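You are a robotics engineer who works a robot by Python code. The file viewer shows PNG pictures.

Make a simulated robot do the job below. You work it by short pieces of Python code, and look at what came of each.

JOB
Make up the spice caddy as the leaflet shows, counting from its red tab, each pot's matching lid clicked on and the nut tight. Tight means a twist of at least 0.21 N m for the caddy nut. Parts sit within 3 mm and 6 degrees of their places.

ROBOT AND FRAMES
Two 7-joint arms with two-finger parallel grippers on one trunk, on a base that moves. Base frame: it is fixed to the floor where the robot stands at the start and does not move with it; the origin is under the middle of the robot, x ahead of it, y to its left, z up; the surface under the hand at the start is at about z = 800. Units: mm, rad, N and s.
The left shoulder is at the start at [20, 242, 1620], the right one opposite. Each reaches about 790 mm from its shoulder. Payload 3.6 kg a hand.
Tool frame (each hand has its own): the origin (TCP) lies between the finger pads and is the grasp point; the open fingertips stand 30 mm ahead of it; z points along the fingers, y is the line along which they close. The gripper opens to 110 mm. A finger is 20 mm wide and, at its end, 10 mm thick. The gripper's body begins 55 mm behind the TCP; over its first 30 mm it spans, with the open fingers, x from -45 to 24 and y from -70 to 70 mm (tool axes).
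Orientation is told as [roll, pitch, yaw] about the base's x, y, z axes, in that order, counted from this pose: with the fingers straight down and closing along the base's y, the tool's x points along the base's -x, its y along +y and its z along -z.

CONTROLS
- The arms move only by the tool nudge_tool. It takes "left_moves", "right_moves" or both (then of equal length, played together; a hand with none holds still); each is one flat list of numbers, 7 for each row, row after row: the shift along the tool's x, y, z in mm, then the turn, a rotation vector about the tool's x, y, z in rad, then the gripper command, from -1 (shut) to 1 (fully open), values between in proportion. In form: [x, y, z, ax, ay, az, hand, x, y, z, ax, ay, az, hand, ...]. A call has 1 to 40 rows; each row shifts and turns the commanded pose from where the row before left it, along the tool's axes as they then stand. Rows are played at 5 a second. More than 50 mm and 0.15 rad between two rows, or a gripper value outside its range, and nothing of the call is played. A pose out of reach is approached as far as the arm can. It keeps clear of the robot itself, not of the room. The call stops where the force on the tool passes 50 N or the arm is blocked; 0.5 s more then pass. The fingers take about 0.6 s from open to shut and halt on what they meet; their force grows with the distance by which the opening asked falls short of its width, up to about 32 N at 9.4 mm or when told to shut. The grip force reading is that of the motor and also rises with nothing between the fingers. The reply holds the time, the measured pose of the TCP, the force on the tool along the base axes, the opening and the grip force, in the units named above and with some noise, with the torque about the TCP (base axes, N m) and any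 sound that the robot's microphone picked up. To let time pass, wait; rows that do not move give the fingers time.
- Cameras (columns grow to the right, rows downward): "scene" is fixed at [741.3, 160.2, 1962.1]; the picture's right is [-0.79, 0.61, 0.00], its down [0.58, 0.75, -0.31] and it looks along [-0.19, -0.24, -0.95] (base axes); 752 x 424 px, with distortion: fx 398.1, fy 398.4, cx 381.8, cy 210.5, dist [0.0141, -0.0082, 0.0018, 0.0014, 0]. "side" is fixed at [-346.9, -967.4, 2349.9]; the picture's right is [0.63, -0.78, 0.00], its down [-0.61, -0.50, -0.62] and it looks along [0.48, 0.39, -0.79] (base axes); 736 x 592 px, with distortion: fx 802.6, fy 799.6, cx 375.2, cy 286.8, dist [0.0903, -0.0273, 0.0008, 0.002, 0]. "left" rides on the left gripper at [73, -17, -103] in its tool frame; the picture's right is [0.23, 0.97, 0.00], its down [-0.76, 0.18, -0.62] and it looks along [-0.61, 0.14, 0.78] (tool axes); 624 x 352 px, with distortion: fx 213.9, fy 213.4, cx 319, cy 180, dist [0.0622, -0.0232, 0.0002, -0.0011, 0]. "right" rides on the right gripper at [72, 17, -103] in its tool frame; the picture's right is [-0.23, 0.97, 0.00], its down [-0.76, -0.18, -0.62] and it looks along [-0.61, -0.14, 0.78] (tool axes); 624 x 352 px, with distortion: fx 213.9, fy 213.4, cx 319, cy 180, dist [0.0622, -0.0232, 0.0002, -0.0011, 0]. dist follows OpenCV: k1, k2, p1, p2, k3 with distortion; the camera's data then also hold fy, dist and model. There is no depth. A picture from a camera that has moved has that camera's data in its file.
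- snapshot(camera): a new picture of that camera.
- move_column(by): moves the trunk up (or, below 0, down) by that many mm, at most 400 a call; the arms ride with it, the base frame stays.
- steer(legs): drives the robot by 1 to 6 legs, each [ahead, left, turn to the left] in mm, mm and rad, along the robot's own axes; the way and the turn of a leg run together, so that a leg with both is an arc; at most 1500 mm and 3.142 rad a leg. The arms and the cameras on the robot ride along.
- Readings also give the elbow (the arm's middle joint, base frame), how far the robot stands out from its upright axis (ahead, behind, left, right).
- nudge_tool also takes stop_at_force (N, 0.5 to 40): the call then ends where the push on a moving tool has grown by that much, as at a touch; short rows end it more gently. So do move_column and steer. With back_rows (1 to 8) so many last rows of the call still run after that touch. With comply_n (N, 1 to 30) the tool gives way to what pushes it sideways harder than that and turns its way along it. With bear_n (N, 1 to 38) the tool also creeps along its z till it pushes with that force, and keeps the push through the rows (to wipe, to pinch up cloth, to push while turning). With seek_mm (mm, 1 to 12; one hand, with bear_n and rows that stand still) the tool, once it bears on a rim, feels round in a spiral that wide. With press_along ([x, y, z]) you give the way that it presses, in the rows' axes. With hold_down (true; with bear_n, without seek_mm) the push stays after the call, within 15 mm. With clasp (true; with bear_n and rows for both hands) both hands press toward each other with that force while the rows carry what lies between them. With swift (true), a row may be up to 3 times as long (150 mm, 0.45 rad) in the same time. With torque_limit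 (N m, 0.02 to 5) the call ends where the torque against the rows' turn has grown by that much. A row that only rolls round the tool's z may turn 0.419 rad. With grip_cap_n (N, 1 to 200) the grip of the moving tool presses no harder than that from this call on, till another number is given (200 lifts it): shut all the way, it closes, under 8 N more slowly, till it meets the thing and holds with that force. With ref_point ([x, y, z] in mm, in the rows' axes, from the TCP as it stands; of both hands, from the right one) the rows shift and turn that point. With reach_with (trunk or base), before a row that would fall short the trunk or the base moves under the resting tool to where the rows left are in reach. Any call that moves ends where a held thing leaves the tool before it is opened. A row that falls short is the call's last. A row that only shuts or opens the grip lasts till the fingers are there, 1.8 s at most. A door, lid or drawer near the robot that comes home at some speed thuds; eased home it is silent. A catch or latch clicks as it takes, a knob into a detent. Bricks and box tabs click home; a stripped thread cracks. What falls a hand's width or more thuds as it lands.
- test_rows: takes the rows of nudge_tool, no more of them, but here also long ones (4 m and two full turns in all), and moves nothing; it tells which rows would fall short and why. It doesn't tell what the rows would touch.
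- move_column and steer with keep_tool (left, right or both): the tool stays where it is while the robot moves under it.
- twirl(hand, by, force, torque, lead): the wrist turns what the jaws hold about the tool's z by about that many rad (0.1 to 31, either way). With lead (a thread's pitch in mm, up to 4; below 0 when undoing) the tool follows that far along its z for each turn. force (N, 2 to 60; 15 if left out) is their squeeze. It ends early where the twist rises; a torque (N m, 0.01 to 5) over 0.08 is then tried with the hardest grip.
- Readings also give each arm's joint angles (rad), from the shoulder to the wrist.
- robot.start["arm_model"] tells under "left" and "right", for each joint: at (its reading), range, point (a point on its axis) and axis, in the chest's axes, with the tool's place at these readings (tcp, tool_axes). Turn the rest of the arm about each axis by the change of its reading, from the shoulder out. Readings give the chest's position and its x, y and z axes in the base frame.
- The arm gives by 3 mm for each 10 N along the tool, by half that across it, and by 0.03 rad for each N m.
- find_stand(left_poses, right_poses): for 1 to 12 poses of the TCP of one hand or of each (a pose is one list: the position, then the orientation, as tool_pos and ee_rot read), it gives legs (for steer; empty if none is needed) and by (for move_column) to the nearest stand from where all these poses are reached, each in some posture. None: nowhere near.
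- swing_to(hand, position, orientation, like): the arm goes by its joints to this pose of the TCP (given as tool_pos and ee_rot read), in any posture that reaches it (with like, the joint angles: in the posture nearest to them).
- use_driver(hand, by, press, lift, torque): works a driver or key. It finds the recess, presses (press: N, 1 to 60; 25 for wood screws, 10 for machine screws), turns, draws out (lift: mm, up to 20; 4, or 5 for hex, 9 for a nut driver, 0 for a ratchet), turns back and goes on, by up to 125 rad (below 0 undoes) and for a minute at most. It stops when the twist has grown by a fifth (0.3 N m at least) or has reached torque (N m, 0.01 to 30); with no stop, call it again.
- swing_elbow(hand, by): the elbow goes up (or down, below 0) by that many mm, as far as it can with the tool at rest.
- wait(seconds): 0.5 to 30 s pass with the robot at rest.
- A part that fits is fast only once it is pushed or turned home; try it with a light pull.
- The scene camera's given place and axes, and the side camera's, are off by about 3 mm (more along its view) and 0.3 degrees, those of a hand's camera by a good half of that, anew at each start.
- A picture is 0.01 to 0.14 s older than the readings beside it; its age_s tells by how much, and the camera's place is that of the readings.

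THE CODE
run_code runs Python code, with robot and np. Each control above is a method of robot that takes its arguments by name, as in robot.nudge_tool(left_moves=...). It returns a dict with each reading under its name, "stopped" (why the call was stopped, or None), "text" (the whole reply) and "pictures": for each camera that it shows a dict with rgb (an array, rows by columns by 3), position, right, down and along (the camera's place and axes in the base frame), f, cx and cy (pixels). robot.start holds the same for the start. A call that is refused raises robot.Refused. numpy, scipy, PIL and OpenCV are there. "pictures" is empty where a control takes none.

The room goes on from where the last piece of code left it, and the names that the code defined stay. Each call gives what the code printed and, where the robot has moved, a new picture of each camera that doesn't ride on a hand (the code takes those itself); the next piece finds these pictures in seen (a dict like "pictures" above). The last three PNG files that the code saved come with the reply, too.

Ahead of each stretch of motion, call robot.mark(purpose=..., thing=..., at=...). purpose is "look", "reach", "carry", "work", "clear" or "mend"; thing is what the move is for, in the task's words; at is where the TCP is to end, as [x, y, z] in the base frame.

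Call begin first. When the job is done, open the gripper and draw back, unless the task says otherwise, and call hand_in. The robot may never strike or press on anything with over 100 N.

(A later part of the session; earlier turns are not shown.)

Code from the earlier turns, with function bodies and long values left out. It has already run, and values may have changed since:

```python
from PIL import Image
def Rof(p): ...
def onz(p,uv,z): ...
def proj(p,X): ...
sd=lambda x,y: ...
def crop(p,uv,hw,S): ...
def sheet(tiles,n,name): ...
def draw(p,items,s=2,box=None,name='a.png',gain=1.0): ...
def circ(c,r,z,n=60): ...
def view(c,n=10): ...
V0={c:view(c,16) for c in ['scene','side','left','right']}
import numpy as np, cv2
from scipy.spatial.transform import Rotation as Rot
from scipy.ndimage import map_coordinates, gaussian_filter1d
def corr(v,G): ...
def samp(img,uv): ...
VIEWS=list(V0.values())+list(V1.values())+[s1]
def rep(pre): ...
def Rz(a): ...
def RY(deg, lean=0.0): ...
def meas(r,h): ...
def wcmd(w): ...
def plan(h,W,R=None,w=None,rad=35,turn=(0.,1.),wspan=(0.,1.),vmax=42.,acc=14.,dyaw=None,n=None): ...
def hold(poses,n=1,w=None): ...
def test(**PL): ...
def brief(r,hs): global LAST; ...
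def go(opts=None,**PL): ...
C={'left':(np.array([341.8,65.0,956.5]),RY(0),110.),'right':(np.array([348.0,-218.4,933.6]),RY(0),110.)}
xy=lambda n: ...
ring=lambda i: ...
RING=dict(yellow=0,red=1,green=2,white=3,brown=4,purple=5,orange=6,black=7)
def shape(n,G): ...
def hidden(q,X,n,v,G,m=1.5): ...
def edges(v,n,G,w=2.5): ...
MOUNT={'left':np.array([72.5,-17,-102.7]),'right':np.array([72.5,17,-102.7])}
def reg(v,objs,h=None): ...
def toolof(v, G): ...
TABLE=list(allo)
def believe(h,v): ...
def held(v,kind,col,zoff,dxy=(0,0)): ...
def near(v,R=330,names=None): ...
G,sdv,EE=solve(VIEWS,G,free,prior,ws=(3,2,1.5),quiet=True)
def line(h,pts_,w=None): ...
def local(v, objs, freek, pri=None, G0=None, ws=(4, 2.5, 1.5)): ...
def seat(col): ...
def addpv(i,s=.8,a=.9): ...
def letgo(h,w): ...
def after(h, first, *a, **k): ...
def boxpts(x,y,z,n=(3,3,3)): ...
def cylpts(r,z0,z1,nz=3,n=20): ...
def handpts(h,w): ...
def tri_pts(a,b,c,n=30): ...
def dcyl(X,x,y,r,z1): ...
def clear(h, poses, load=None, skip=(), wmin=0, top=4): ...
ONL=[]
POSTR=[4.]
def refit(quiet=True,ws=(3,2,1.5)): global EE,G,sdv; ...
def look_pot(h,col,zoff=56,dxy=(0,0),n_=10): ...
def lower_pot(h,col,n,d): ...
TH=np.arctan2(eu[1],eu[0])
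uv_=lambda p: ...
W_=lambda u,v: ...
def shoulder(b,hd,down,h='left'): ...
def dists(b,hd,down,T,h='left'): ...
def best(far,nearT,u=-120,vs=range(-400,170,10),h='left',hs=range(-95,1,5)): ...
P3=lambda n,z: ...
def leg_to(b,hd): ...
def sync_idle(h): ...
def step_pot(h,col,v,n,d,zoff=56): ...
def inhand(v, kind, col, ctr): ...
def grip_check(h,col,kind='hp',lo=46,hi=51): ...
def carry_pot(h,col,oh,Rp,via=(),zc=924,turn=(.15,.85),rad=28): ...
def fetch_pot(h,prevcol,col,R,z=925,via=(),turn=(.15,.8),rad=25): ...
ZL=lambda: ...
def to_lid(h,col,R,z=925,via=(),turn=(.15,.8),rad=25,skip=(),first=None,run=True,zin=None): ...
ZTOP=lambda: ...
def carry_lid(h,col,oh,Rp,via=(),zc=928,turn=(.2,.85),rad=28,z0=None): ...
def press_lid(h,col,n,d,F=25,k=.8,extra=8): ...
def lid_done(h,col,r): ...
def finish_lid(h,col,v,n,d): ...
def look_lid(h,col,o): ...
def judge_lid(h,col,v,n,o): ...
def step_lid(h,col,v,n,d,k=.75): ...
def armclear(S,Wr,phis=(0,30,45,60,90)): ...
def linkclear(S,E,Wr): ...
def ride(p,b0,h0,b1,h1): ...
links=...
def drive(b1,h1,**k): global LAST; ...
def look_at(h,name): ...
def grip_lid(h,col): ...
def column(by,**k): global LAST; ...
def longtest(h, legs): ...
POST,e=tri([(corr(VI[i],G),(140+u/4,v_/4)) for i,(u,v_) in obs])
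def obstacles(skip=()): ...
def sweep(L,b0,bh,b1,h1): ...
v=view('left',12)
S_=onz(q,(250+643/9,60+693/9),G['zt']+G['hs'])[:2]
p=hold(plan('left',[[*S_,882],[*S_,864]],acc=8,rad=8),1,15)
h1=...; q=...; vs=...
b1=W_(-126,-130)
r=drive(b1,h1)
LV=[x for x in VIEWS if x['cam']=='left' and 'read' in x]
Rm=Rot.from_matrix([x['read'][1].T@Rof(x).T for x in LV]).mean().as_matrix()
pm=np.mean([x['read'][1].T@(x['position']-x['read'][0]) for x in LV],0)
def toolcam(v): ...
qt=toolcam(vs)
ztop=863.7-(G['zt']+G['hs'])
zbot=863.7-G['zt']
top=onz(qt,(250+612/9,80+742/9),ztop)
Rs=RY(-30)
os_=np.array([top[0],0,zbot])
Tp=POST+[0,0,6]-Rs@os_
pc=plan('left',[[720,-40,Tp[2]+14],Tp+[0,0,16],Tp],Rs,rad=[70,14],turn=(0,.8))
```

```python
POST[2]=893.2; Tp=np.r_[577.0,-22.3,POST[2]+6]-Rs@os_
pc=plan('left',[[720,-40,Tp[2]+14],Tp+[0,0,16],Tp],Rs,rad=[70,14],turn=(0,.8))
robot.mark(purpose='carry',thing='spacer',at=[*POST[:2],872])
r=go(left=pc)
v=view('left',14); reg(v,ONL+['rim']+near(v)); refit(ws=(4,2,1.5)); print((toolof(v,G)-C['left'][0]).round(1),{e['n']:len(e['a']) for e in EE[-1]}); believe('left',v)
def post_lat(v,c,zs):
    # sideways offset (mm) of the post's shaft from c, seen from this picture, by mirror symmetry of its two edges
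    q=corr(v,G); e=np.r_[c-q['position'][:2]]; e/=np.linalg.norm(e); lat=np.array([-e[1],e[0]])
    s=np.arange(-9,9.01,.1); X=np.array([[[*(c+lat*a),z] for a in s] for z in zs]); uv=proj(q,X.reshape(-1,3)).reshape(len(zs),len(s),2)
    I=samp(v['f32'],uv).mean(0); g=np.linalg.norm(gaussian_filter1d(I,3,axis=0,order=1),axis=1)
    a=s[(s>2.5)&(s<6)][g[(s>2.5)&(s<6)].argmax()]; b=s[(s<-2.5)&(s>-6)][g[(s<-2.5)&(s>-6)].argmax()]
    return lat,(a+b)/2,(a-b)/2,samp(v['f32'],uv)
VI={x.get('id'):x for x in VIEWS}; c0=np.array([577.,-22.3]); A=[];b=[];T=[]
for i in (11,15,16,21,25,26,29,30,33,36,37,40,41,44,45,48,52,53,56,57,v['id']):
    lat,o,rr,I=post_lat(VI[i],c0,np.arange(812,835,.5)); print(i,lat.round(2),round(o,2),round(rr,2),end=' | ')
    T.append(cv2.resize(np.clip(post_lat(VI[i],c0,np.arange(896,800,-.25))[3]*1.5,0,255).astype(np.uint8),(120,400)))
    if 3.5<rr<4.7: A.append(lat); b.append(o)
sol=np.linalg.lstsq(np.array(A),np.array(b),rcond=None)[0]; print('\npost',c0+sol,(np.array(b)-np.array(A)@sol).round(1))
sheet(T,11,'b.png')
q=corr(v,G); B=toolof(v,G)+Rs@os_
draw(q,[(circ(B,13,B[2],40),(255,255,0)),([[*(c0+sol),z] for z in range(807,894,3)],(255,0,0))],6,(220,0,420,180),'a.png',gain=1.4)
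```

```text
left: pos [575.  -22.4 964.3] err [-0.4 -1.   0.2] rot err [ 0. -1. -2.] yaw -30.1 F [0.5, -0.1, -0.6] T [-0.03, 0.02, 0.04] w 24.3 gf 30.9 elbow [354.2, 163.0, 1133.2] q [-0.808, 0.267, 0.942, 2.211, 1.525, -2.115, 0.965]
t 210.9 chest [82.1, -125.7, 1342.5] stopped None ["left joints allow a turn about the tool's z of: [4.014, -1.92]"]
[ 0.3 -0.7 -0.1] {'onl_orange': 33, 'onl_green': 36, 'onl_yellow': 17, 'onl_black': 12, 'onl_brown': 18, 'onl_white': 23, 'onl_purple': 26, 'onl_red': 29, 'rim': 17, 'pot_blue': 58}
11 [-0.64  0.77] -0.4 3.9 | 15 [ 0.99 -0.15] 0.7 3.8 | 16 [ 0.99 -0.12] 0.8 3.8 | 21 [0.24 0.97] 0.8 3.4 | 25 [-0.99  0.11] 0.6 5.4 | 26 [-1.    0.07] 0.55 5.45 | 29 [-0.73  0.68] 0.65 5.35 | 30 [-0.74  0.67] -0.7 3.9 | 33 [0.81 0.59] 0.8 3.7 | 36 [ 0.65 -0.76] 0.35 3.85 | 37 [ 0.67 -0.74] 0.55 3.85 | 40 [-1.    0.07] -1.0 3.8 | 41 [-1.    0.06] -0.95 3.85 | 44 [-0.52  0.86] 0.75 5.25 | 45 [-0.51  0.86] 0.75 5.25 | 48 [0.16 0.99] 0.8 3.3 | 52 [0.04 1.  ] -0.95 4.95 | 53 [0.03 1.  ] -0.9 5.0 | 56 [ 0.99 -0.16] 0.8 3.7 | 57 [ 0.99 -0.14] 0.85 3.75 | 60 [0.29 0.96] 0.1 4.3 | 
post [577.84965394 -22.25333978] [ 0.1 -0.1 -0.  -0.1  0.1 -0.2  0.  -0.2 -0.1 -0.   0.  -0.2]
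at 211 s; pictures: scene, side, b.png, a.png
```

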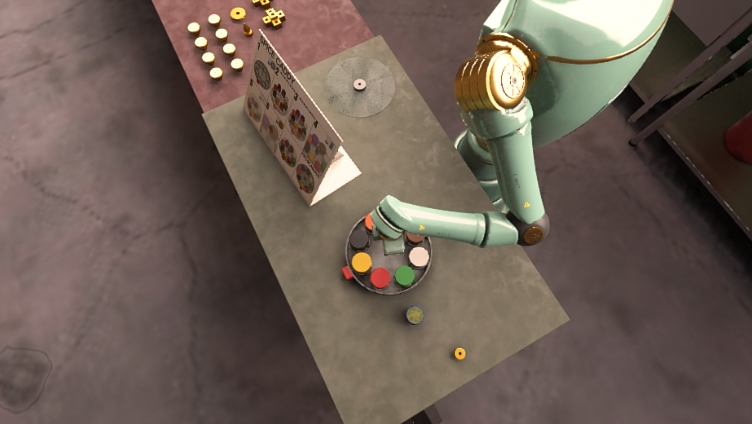

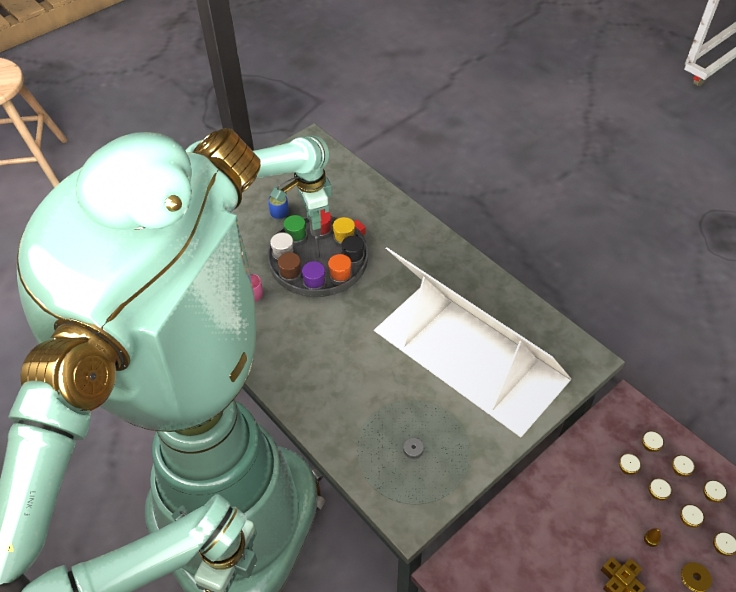

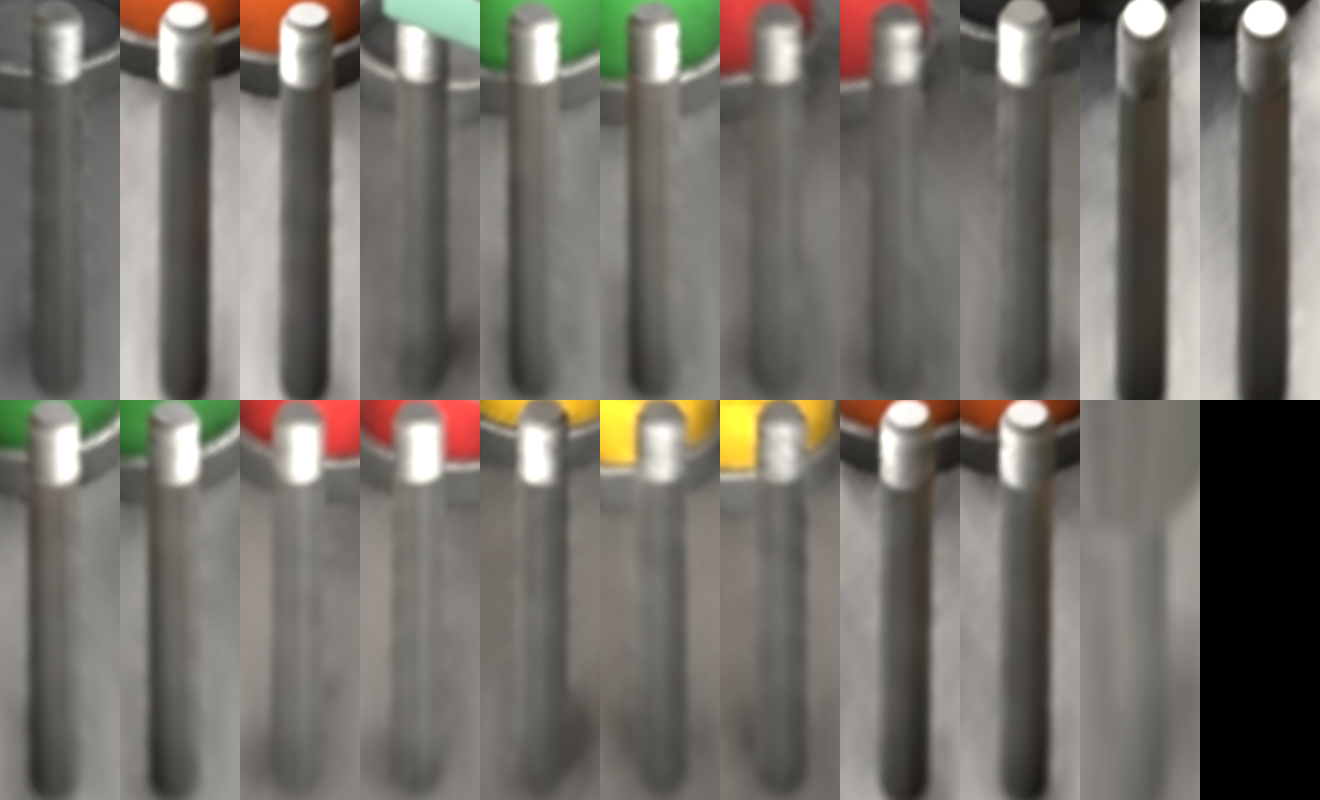

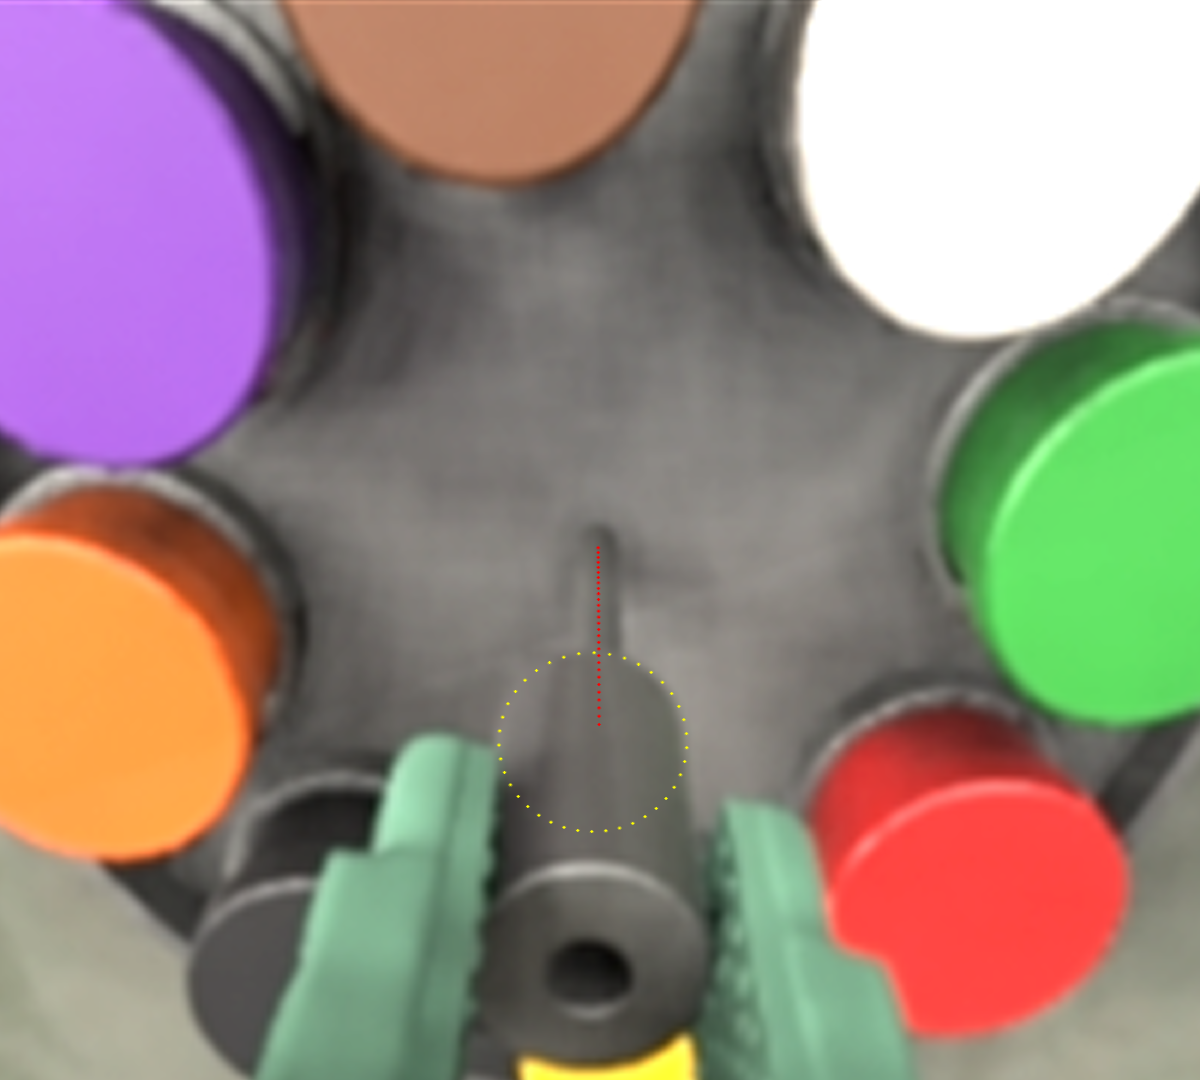

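```python
POST[:2]=c0+sol
d=B[:2]-POST[:2]; print(d,B[2]-POST[2])
t=C['left'][0][:2]-d*.85; z=C['left'][0][2]; zf=G['zt']+G['hf']+zbot
zs=[z-2,z-4,z-6,z-8,z-10.5,z-14]+list(np.arange(z-19,zf+4,-4.9))+[zf+2,zf,zf-2,zf-4]
r=go(dict(stop_at_force=6),left=line('left',[[*t,k] for k in zs])); print('floor expected at',zf)
w=view('left',8); Image.fromarray(crop(w,(320,120),110,900)).save('a.png')
```

```text
[-0.50343677 -0.76550591] 5.893829153376146
left: pos [574.3 -22.4 946.4] err [-1.9 -0.9 78.5] rot err [ 3. -4. -2.] yaw -30.1 F [0.6, 0.7, 1.5] T [0.02, -0.04, -0.01] w 24.3 gf 30.6 elbow [344.7, 153.0, 1121.4] q [-0.768, 0.232, 0.922, 2.169, 1.45, -2.084, 0.899]
t 213.1 chest [80.5, -126.7, 1342.6] stopped stopped in row 9 (left hand): the force on the tool changed by as much as was asked; the commanded pose now lies on the row's line, as far along as the tool got ["left joints allow a turn about the tool's z of: [4.014, -2.094]", "stopped in row 9 (left hand): the force on the tool changed by as much as was asked; the commanded pose now lies on the row's line, as far along as the tool got"]
floor expected at 871.8761880044469
at 213 s; pictures: scene, side, a.png
```

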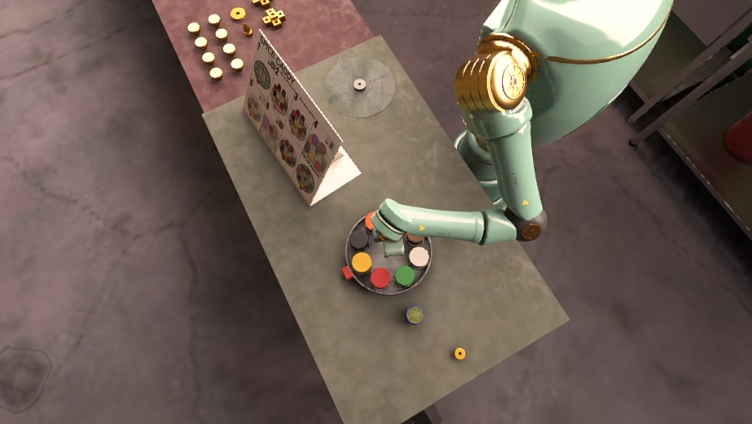

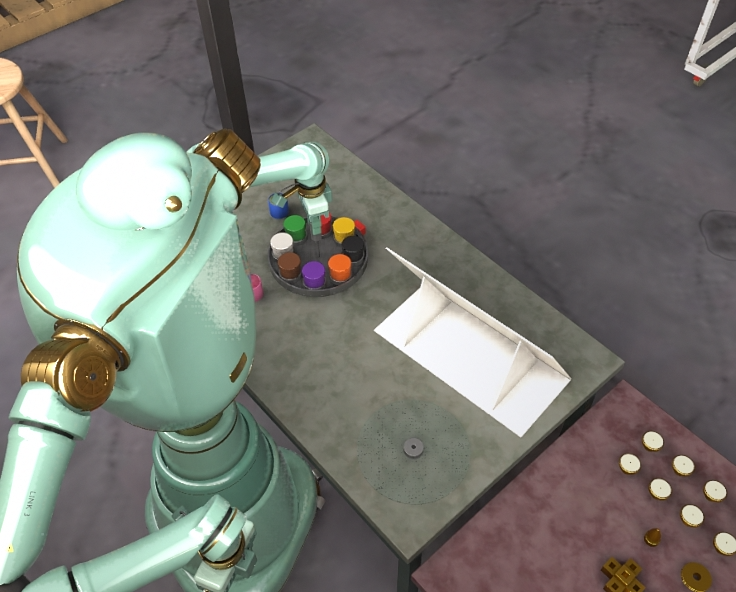

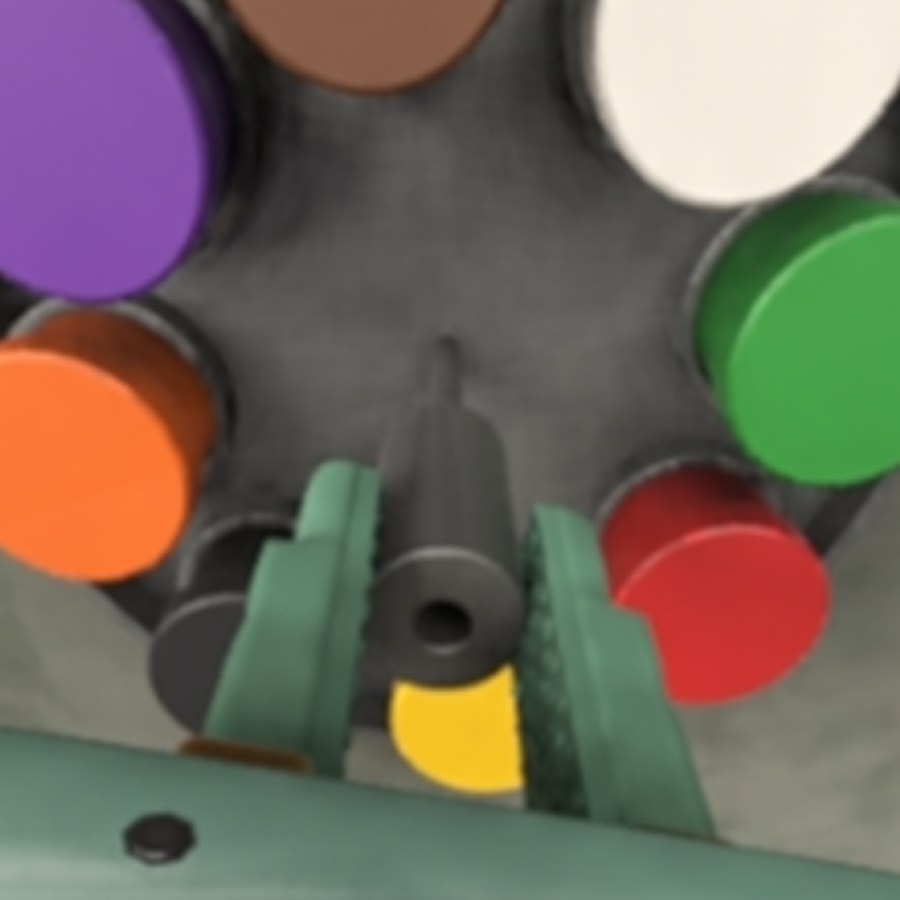

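```python
Ccmd=(np.array([*t,946.4]),Rs,15.); C['left']=Ccmd
w=view('left',14); reg(w,ONL+['rim']+near(w)); refit(ws=(4,2,1.5)); Tw=toolof(w,G); print('tool-cmd',(Tw-Ccmd[0]).round(2))
q=corr(w,G); qt=toolcam(w)
# spacer bottom centre: tool axes -> camera -> base, through this picture's fitted camera
def t2w(w,X):
    q=corr(w,G); qt=toolcam(w); return q['position']+Rof(q).T@(Rof(qt)@(np.array(X)-qt['position']))
B=t2w(w,os_); Tt=t2w(w,[os_[0],0,ztop]); print('bottom-post',(B-POST).round(2),'top-post',(Tt-POST).round(2))
print(post_lat(w,POST[:2],np.arange(812,835,.5))[:3])
a=draw(qt,[(circ(os_,13,ztop,40),(0,255,255)),(circ(os_,13,zbot,40),(255,255,0)),(circ(os_,4.5,ztop,20),(0,255,255))],9,(270,80,370,190),None,gain=1.9)
b=draw(q,[(circ(POST,4,807,20),(255,0,0)),(circ(POST,4,835,20),(255,0,0))],9,(270,80,370,190),None,gain=1.9)
sheet([a,b],2,'a.png')
```

```text
tool-cmd [-0.44  0.54 -0.64]
bottom-post [ -0.77  -0.02 -12.52] top-post [-8.400e-01 -2.000e-02  4.505e+01]
(array([0.29910861, 0.95421907]), np.float64(-0.2500000000000311), np.float64(4.049999999999986))
at 213 s; pictures: a.png
```

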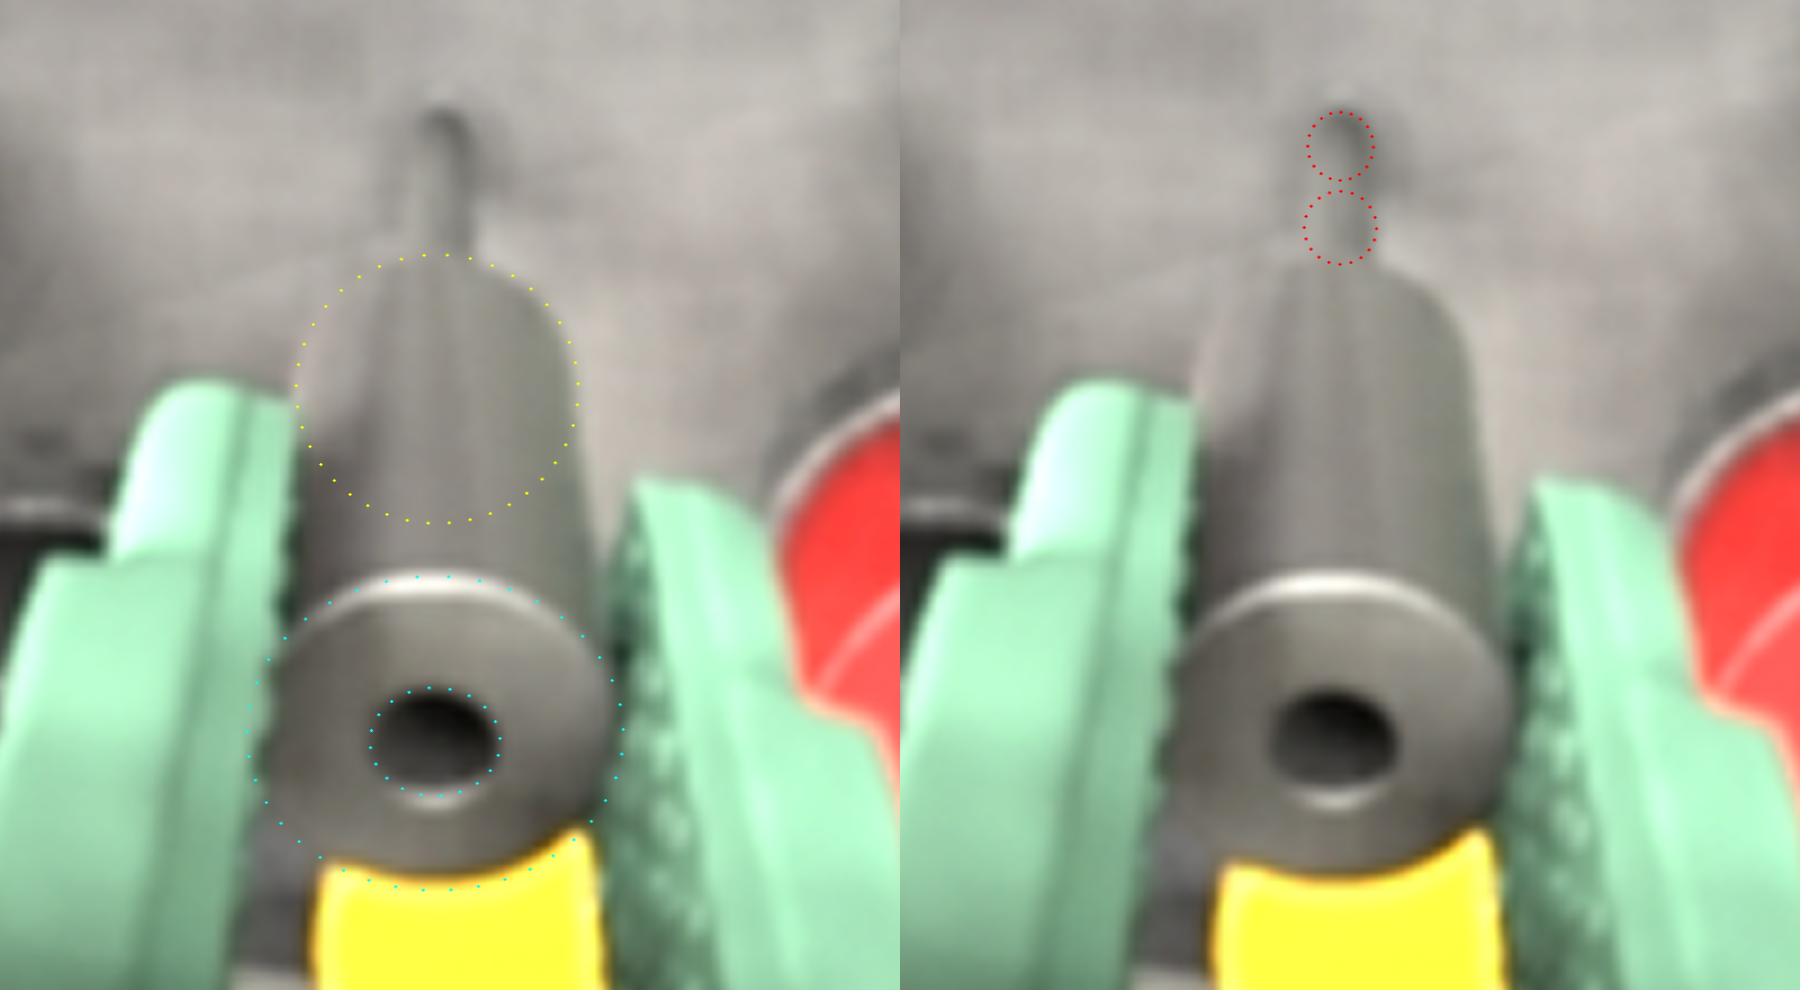

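```python
t=t+[.9,-.1]; z=946.4
zs=[z+.3,z-.5,z-2,z-4,z-7.5]+list(np.arange(z-12,zf+4,-4.9))+[zf+2,zf,zf-2,zf-4]
r=go(dict(stop_at_force=7),left=line('left',[[*t,k] for k in zs])); print('floor expected at',zf)
C['left']=(np.array([*t,r['left_tool_pos'][2]]),Rs,15.)
w=view('left',8); Image.fromarray(crop(w,(320,120),110,900)).save('a.png')
```

```text
left: pos [576.1 -21.  945.8] err [-1.   0.6 77.9] rot err [-2. -1. -1.] yaw -30.1 F [0.3, -0.2, -0.6] T [0.01, 0.0, 0.01] w 24.3 gf 31.0 elbow [345.1, 155.3, 1124.6] q [-0.77, 0.234, 0.923, 2.164, 1.452, -2.079, 0.894]
t 214.7 chest [80.7, -126.7, 1342.5] stopped stopped in row 6 (left hand): the force on the tool changed by as much as was asked; the commanded pose now lies on the row's line, as far along as the tool got ["left joints allow a turn about the tool's z of: [3.84, -2.094]", "stopped in row 6 (left hand): the force on the tool changed by as much as was asked; the commanded pose now lies on the row's line, as far along as the tool got"]
floor expected at 871.8761880044469
at 215 s; pictures: scene, side, a.png
```

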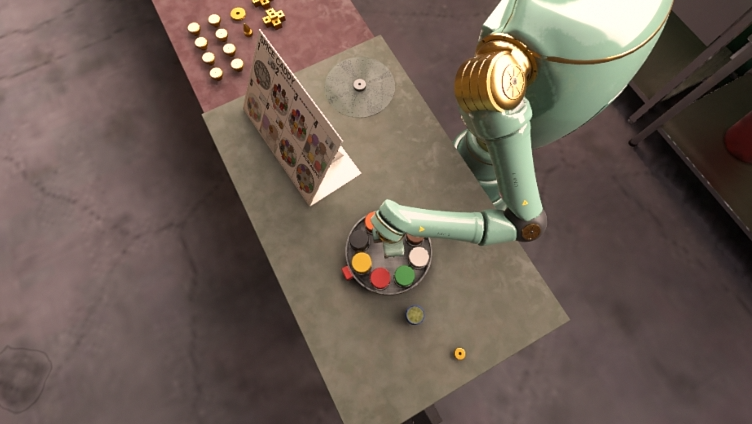

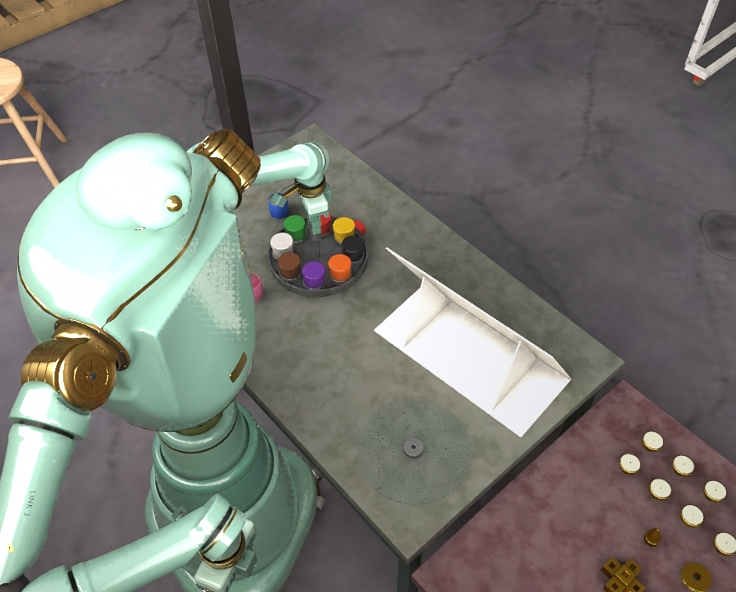

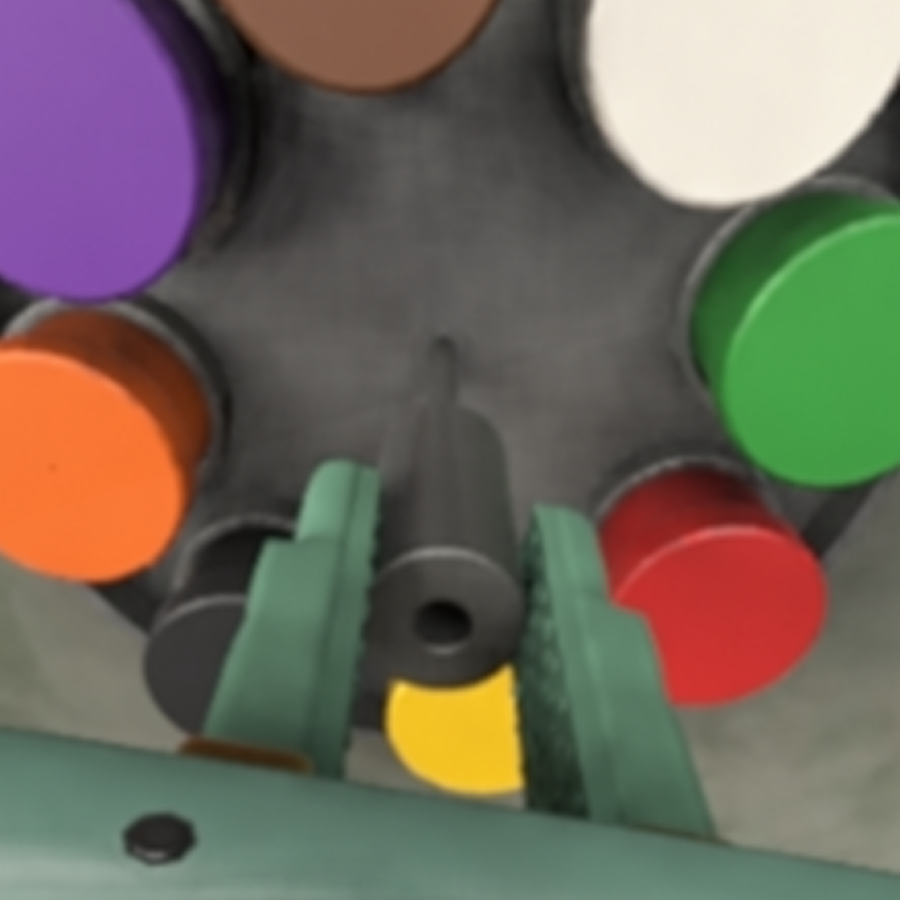

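```python
def where(os_,extra=()):
    w=view('left',14); reg(w,ONL+['rim']+near(w)); refit(ws=(4,2,1.5)); print('tool-cmd',(toolof(w,G)-C['left'][0]).round(2),{e['n']:len(e['a']) for e in EE[-1]})
    B=t2w(w,os_); print('point-post',(B-POST).round(2)); return w,B
w,B=where(os_); print(post_lat(w,POST[:2],np.arange(812,835,.5))[:3])
qt=toolcam(w); q=corr(w,G)
a=draw(qt,[(circ(os_,13,ztop,40),(0,255,255)),(circ(os_,13,zbot,40),(255,255,0)),(circ(os_,4.5,ztop,20),(0,255,255))],9,(270,80,370,190),None,gain=1.9)
b=draw(q,[(circ(POST,4,807,20),(255,0,0)),(circ(POST,4,835,20),(255,0,0))],9,(270,80,370,190),None,gain=1.9)
sheet([a,b],2,'a.png')
print({k[4:]:(xy(k)-ring(RING[k[4:]])).round(1) for k in ONL})
```

```text
tool-cmd [-1.19  1.19 -0.87] {'onl_orange': 37, 'onl_green': 35, 'onl_yellow': 17, 'onl_black': 19, 'onl_brown': 18, 'onl_white': 23, 'onl_purple': 25, 'onl_red': 31, 'rim': 18, 'pot_blue': 58}
point-post [ -0.43   0.91 -13.28]
(array([0.31362759, 0.94954607]), np.float64(-0.0500000000000318), np.float64(3.7499999999999867))
{'orange': array([0.2, 0.2]), 'green': array([0.1, 0.6]), 'yellow': array([-0.3, -0.1]), 'black': array([ 0.8, -0.2]), 'brown': array([ 0.3, -0.8]), 'white': array([1.4, 0.1]), 'purple': array([ 0.6, -0.8]), 'red': array([-0.4, -0.1])}
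at 215 s; pictures: a.png
```

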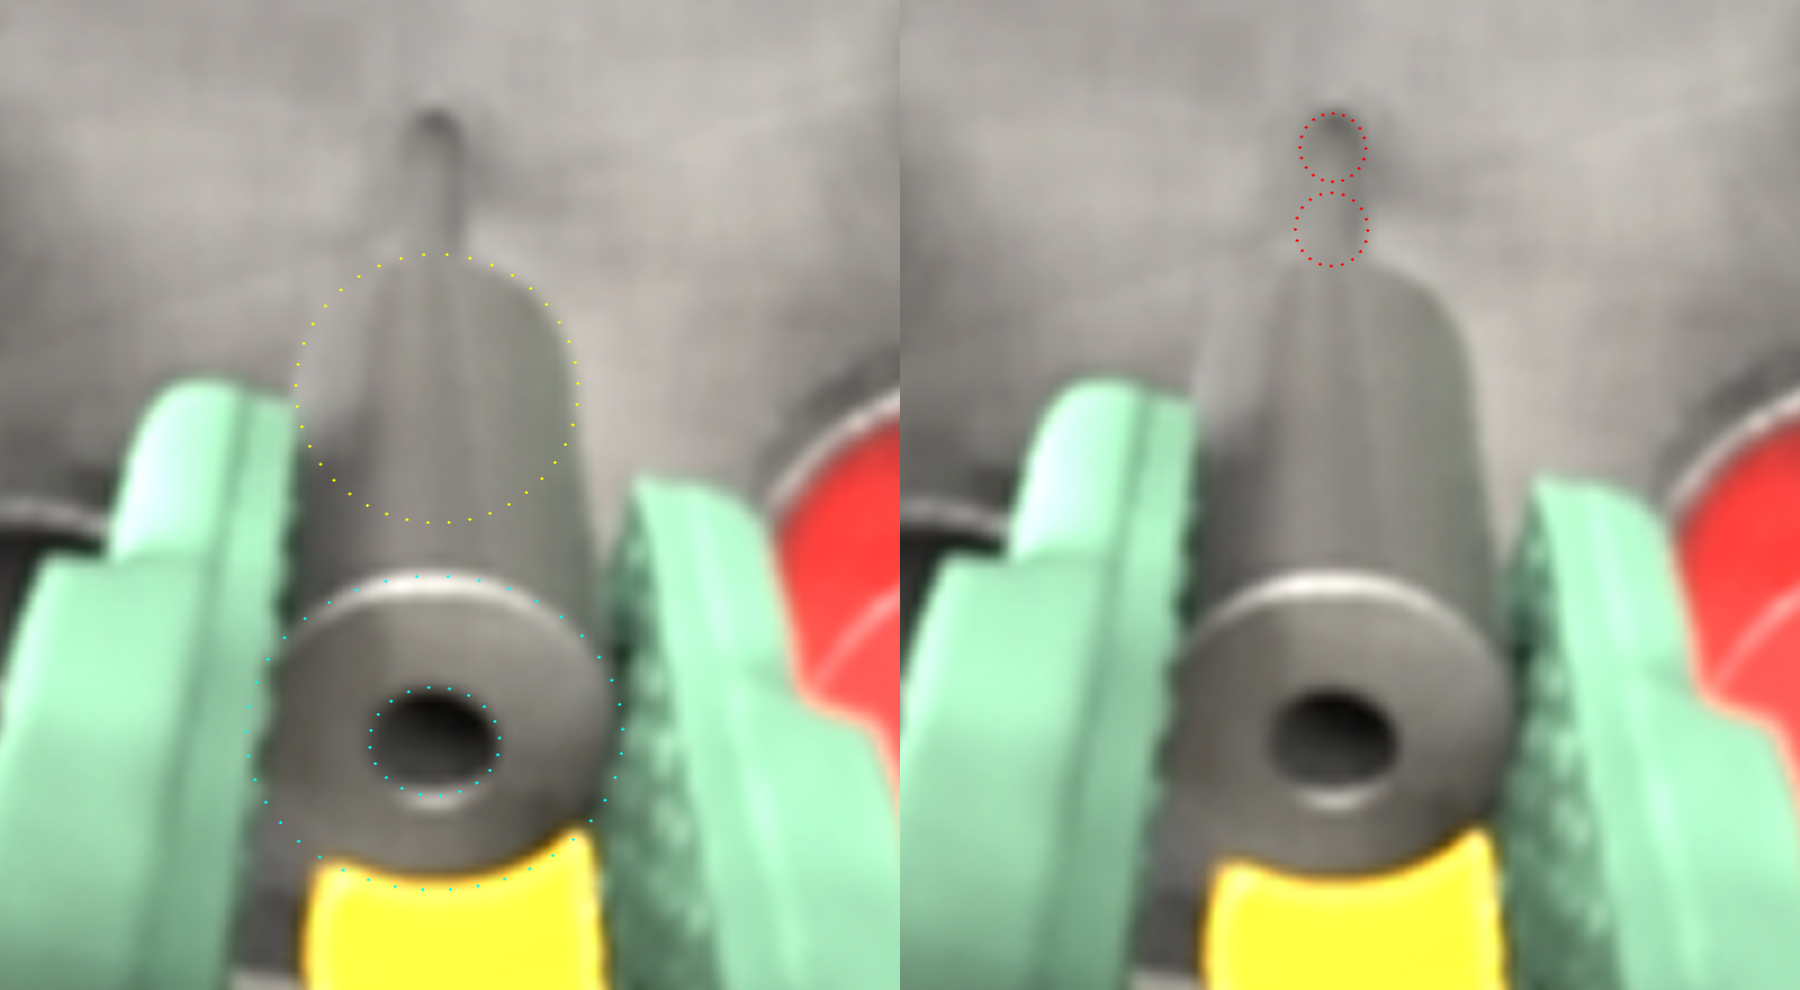

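```python
robot.mark(purpose='work',thing='spacer',at=[*POST[:2],zf])
r=robot.nudge_tool(left_moves=[0,0,0,0,0,0,wcmd(15)]*2,bear_n=8,seek_mm=2.5); brief(r,['left'])
C['left']=(meas(r,'left')[0],Rs,15.)
w=view('left',8); Image.fromarray(crop(w,(320,120),110,900)).save('a.png')
```

```text
left: pos [575.5 -21.2 872.4] err [ -1.6   0.4 -73.4] rot err [ 3.  5. -4.] yaw -30.3 F [-3.8, 0.1, 0.2] T [0.02, 0.01, 0.01] w 24.3 gf 30.6 elbow [333.6, 129.0, 1100.3] q [-0.674, 0.18, 0.822, 1.951, 1.199, -1.854, 0.672]
t 227.4 chest [80.3, -126.9, 1342.6] stopped stopped in row 2 (left hand): it sank and bears again, or is held from two sides; the commanded pose is now the measured one ["left joints allow a turn about the tool's z of: [3.84, -2.269]", 'the left tool went since the first touch: [0.8, -0.4, 0.1]', 'stopped in row 2 (left hand): it sank and bears again, or is held from two sides; the commanded pose is now the measured one']
at 227 s; pictures: scene, side, a.png
```

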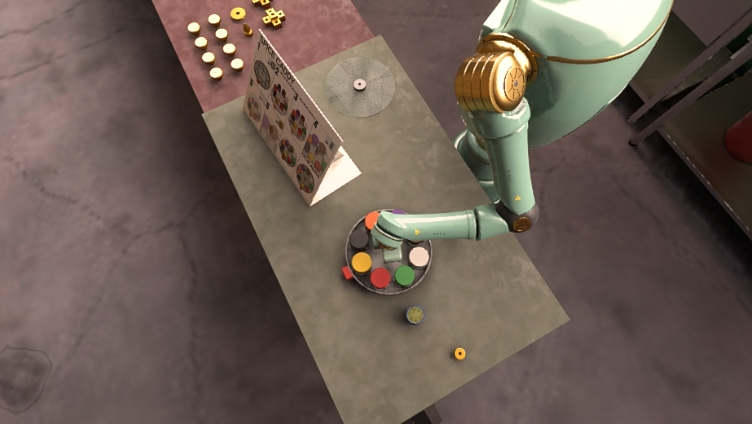

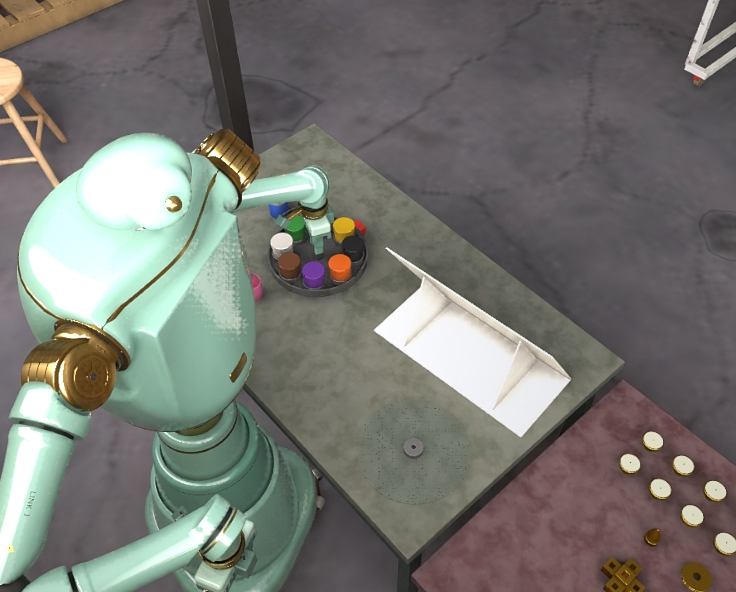

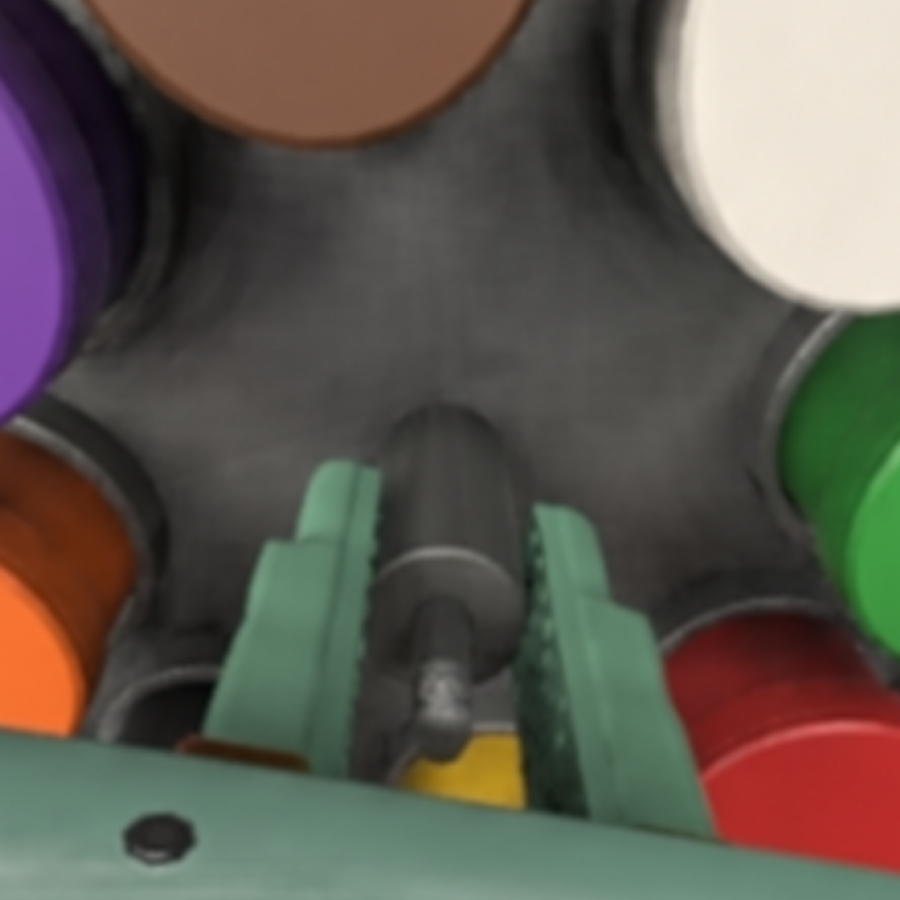

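```python
wS=view('left',10)
cd=corr(V0['side'],G)
f1=onz(cd,sd(766,709),801); f2=onz(cd,sd(1030,899),801); print('fin feet',f1.round(),f2.round())
t=C['left'][0][:2]; H_=xy('hub'); ZH=G['zt']+36
p=after('left',letgo('left',46),[[*t,940],[440,-170,930],[335,-400,890],[*H_,868],[*H_,ZH+16]],RY(-65),62,turn=(.12,.85),wspan=(.2,.6),rad=[14,80,80,12])
POSTR[0]=4.
if test(left=p) and clear('left',p,skip=['hub'],wmin=25,top=6)>6:
    robot.mark(purpose='reach',thing='cover',at=[*H_,ZH]); go(left=p)
    v=view('left',12); reg(v,['hub']); refit(ws=(4,2,1.5)); believe('left',v)
    print('hub-tool',(xy('hub')-toolof(v,G)[:2]).round(1),toolof(v,G).round(1)); rep(['hub','rh','hh'])
    q=corr(v,G); H_=xy('hub')
    draw(q,[(circ(H_,G['rh'],G['zt']+G['hh'],40),(0,255,255)),(circ(H_,G['rh'],G['zt']+3,40),(255,255,0)),(circ(H_,4.5,G['zt']+G['hh'],20),(0,255,255))],9,(250,60,390,180),'a.png',gain=1.3)
    draw(q,[(circ(H_,118,G['zt']+3,90),(0,255,255))],2,None,'b.png')
```

```text
fin feet [ 501. -360.  801.] [ 490. -611.  801.]
test {'left': 22} every row is in reach
clearance [(('finger', 'post'), (8.6, 1)), (('finger', 'tray'), (16.6, 1)), (('finger', 'onl_green'), (18.0, 1)), (('finger', 'onl_purple'), (18.1, 1)), (('finger', 'onl_orange'), (19.0, 1)), (('finger', 'onl_red'), (19.3, 2))]
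left: pos [ 306.1 -532.2  851.6] err [1.2 0.5 0.8] rot err [ 2.  3. -8.] yaw -65.4 F [0.0, 0.1, -0.7] T [-0.03, 0.01, -0.01] w 62.2 gf 0.1 elbow [337.0, -246.2, 1081.8] q [0.552, -0.08, -0.45, 1.035, 0.738, -1.852, 1.133]
t 232.4 chest [80.7, -126.9, 1343.1] stopped None ["left joints allow a turn about the tool's z of: [4.363, -1.222]"]
hub-tool [-1.2 -1.7] [ 306.  -531.1  851.8]
hub.x 304.85±0.26 | hub.y -532.77±0.31 | rh 20.81±0.09 | hh 15.09±0.19
at 232 s; pictures: scene, side, a.png, b.png
```

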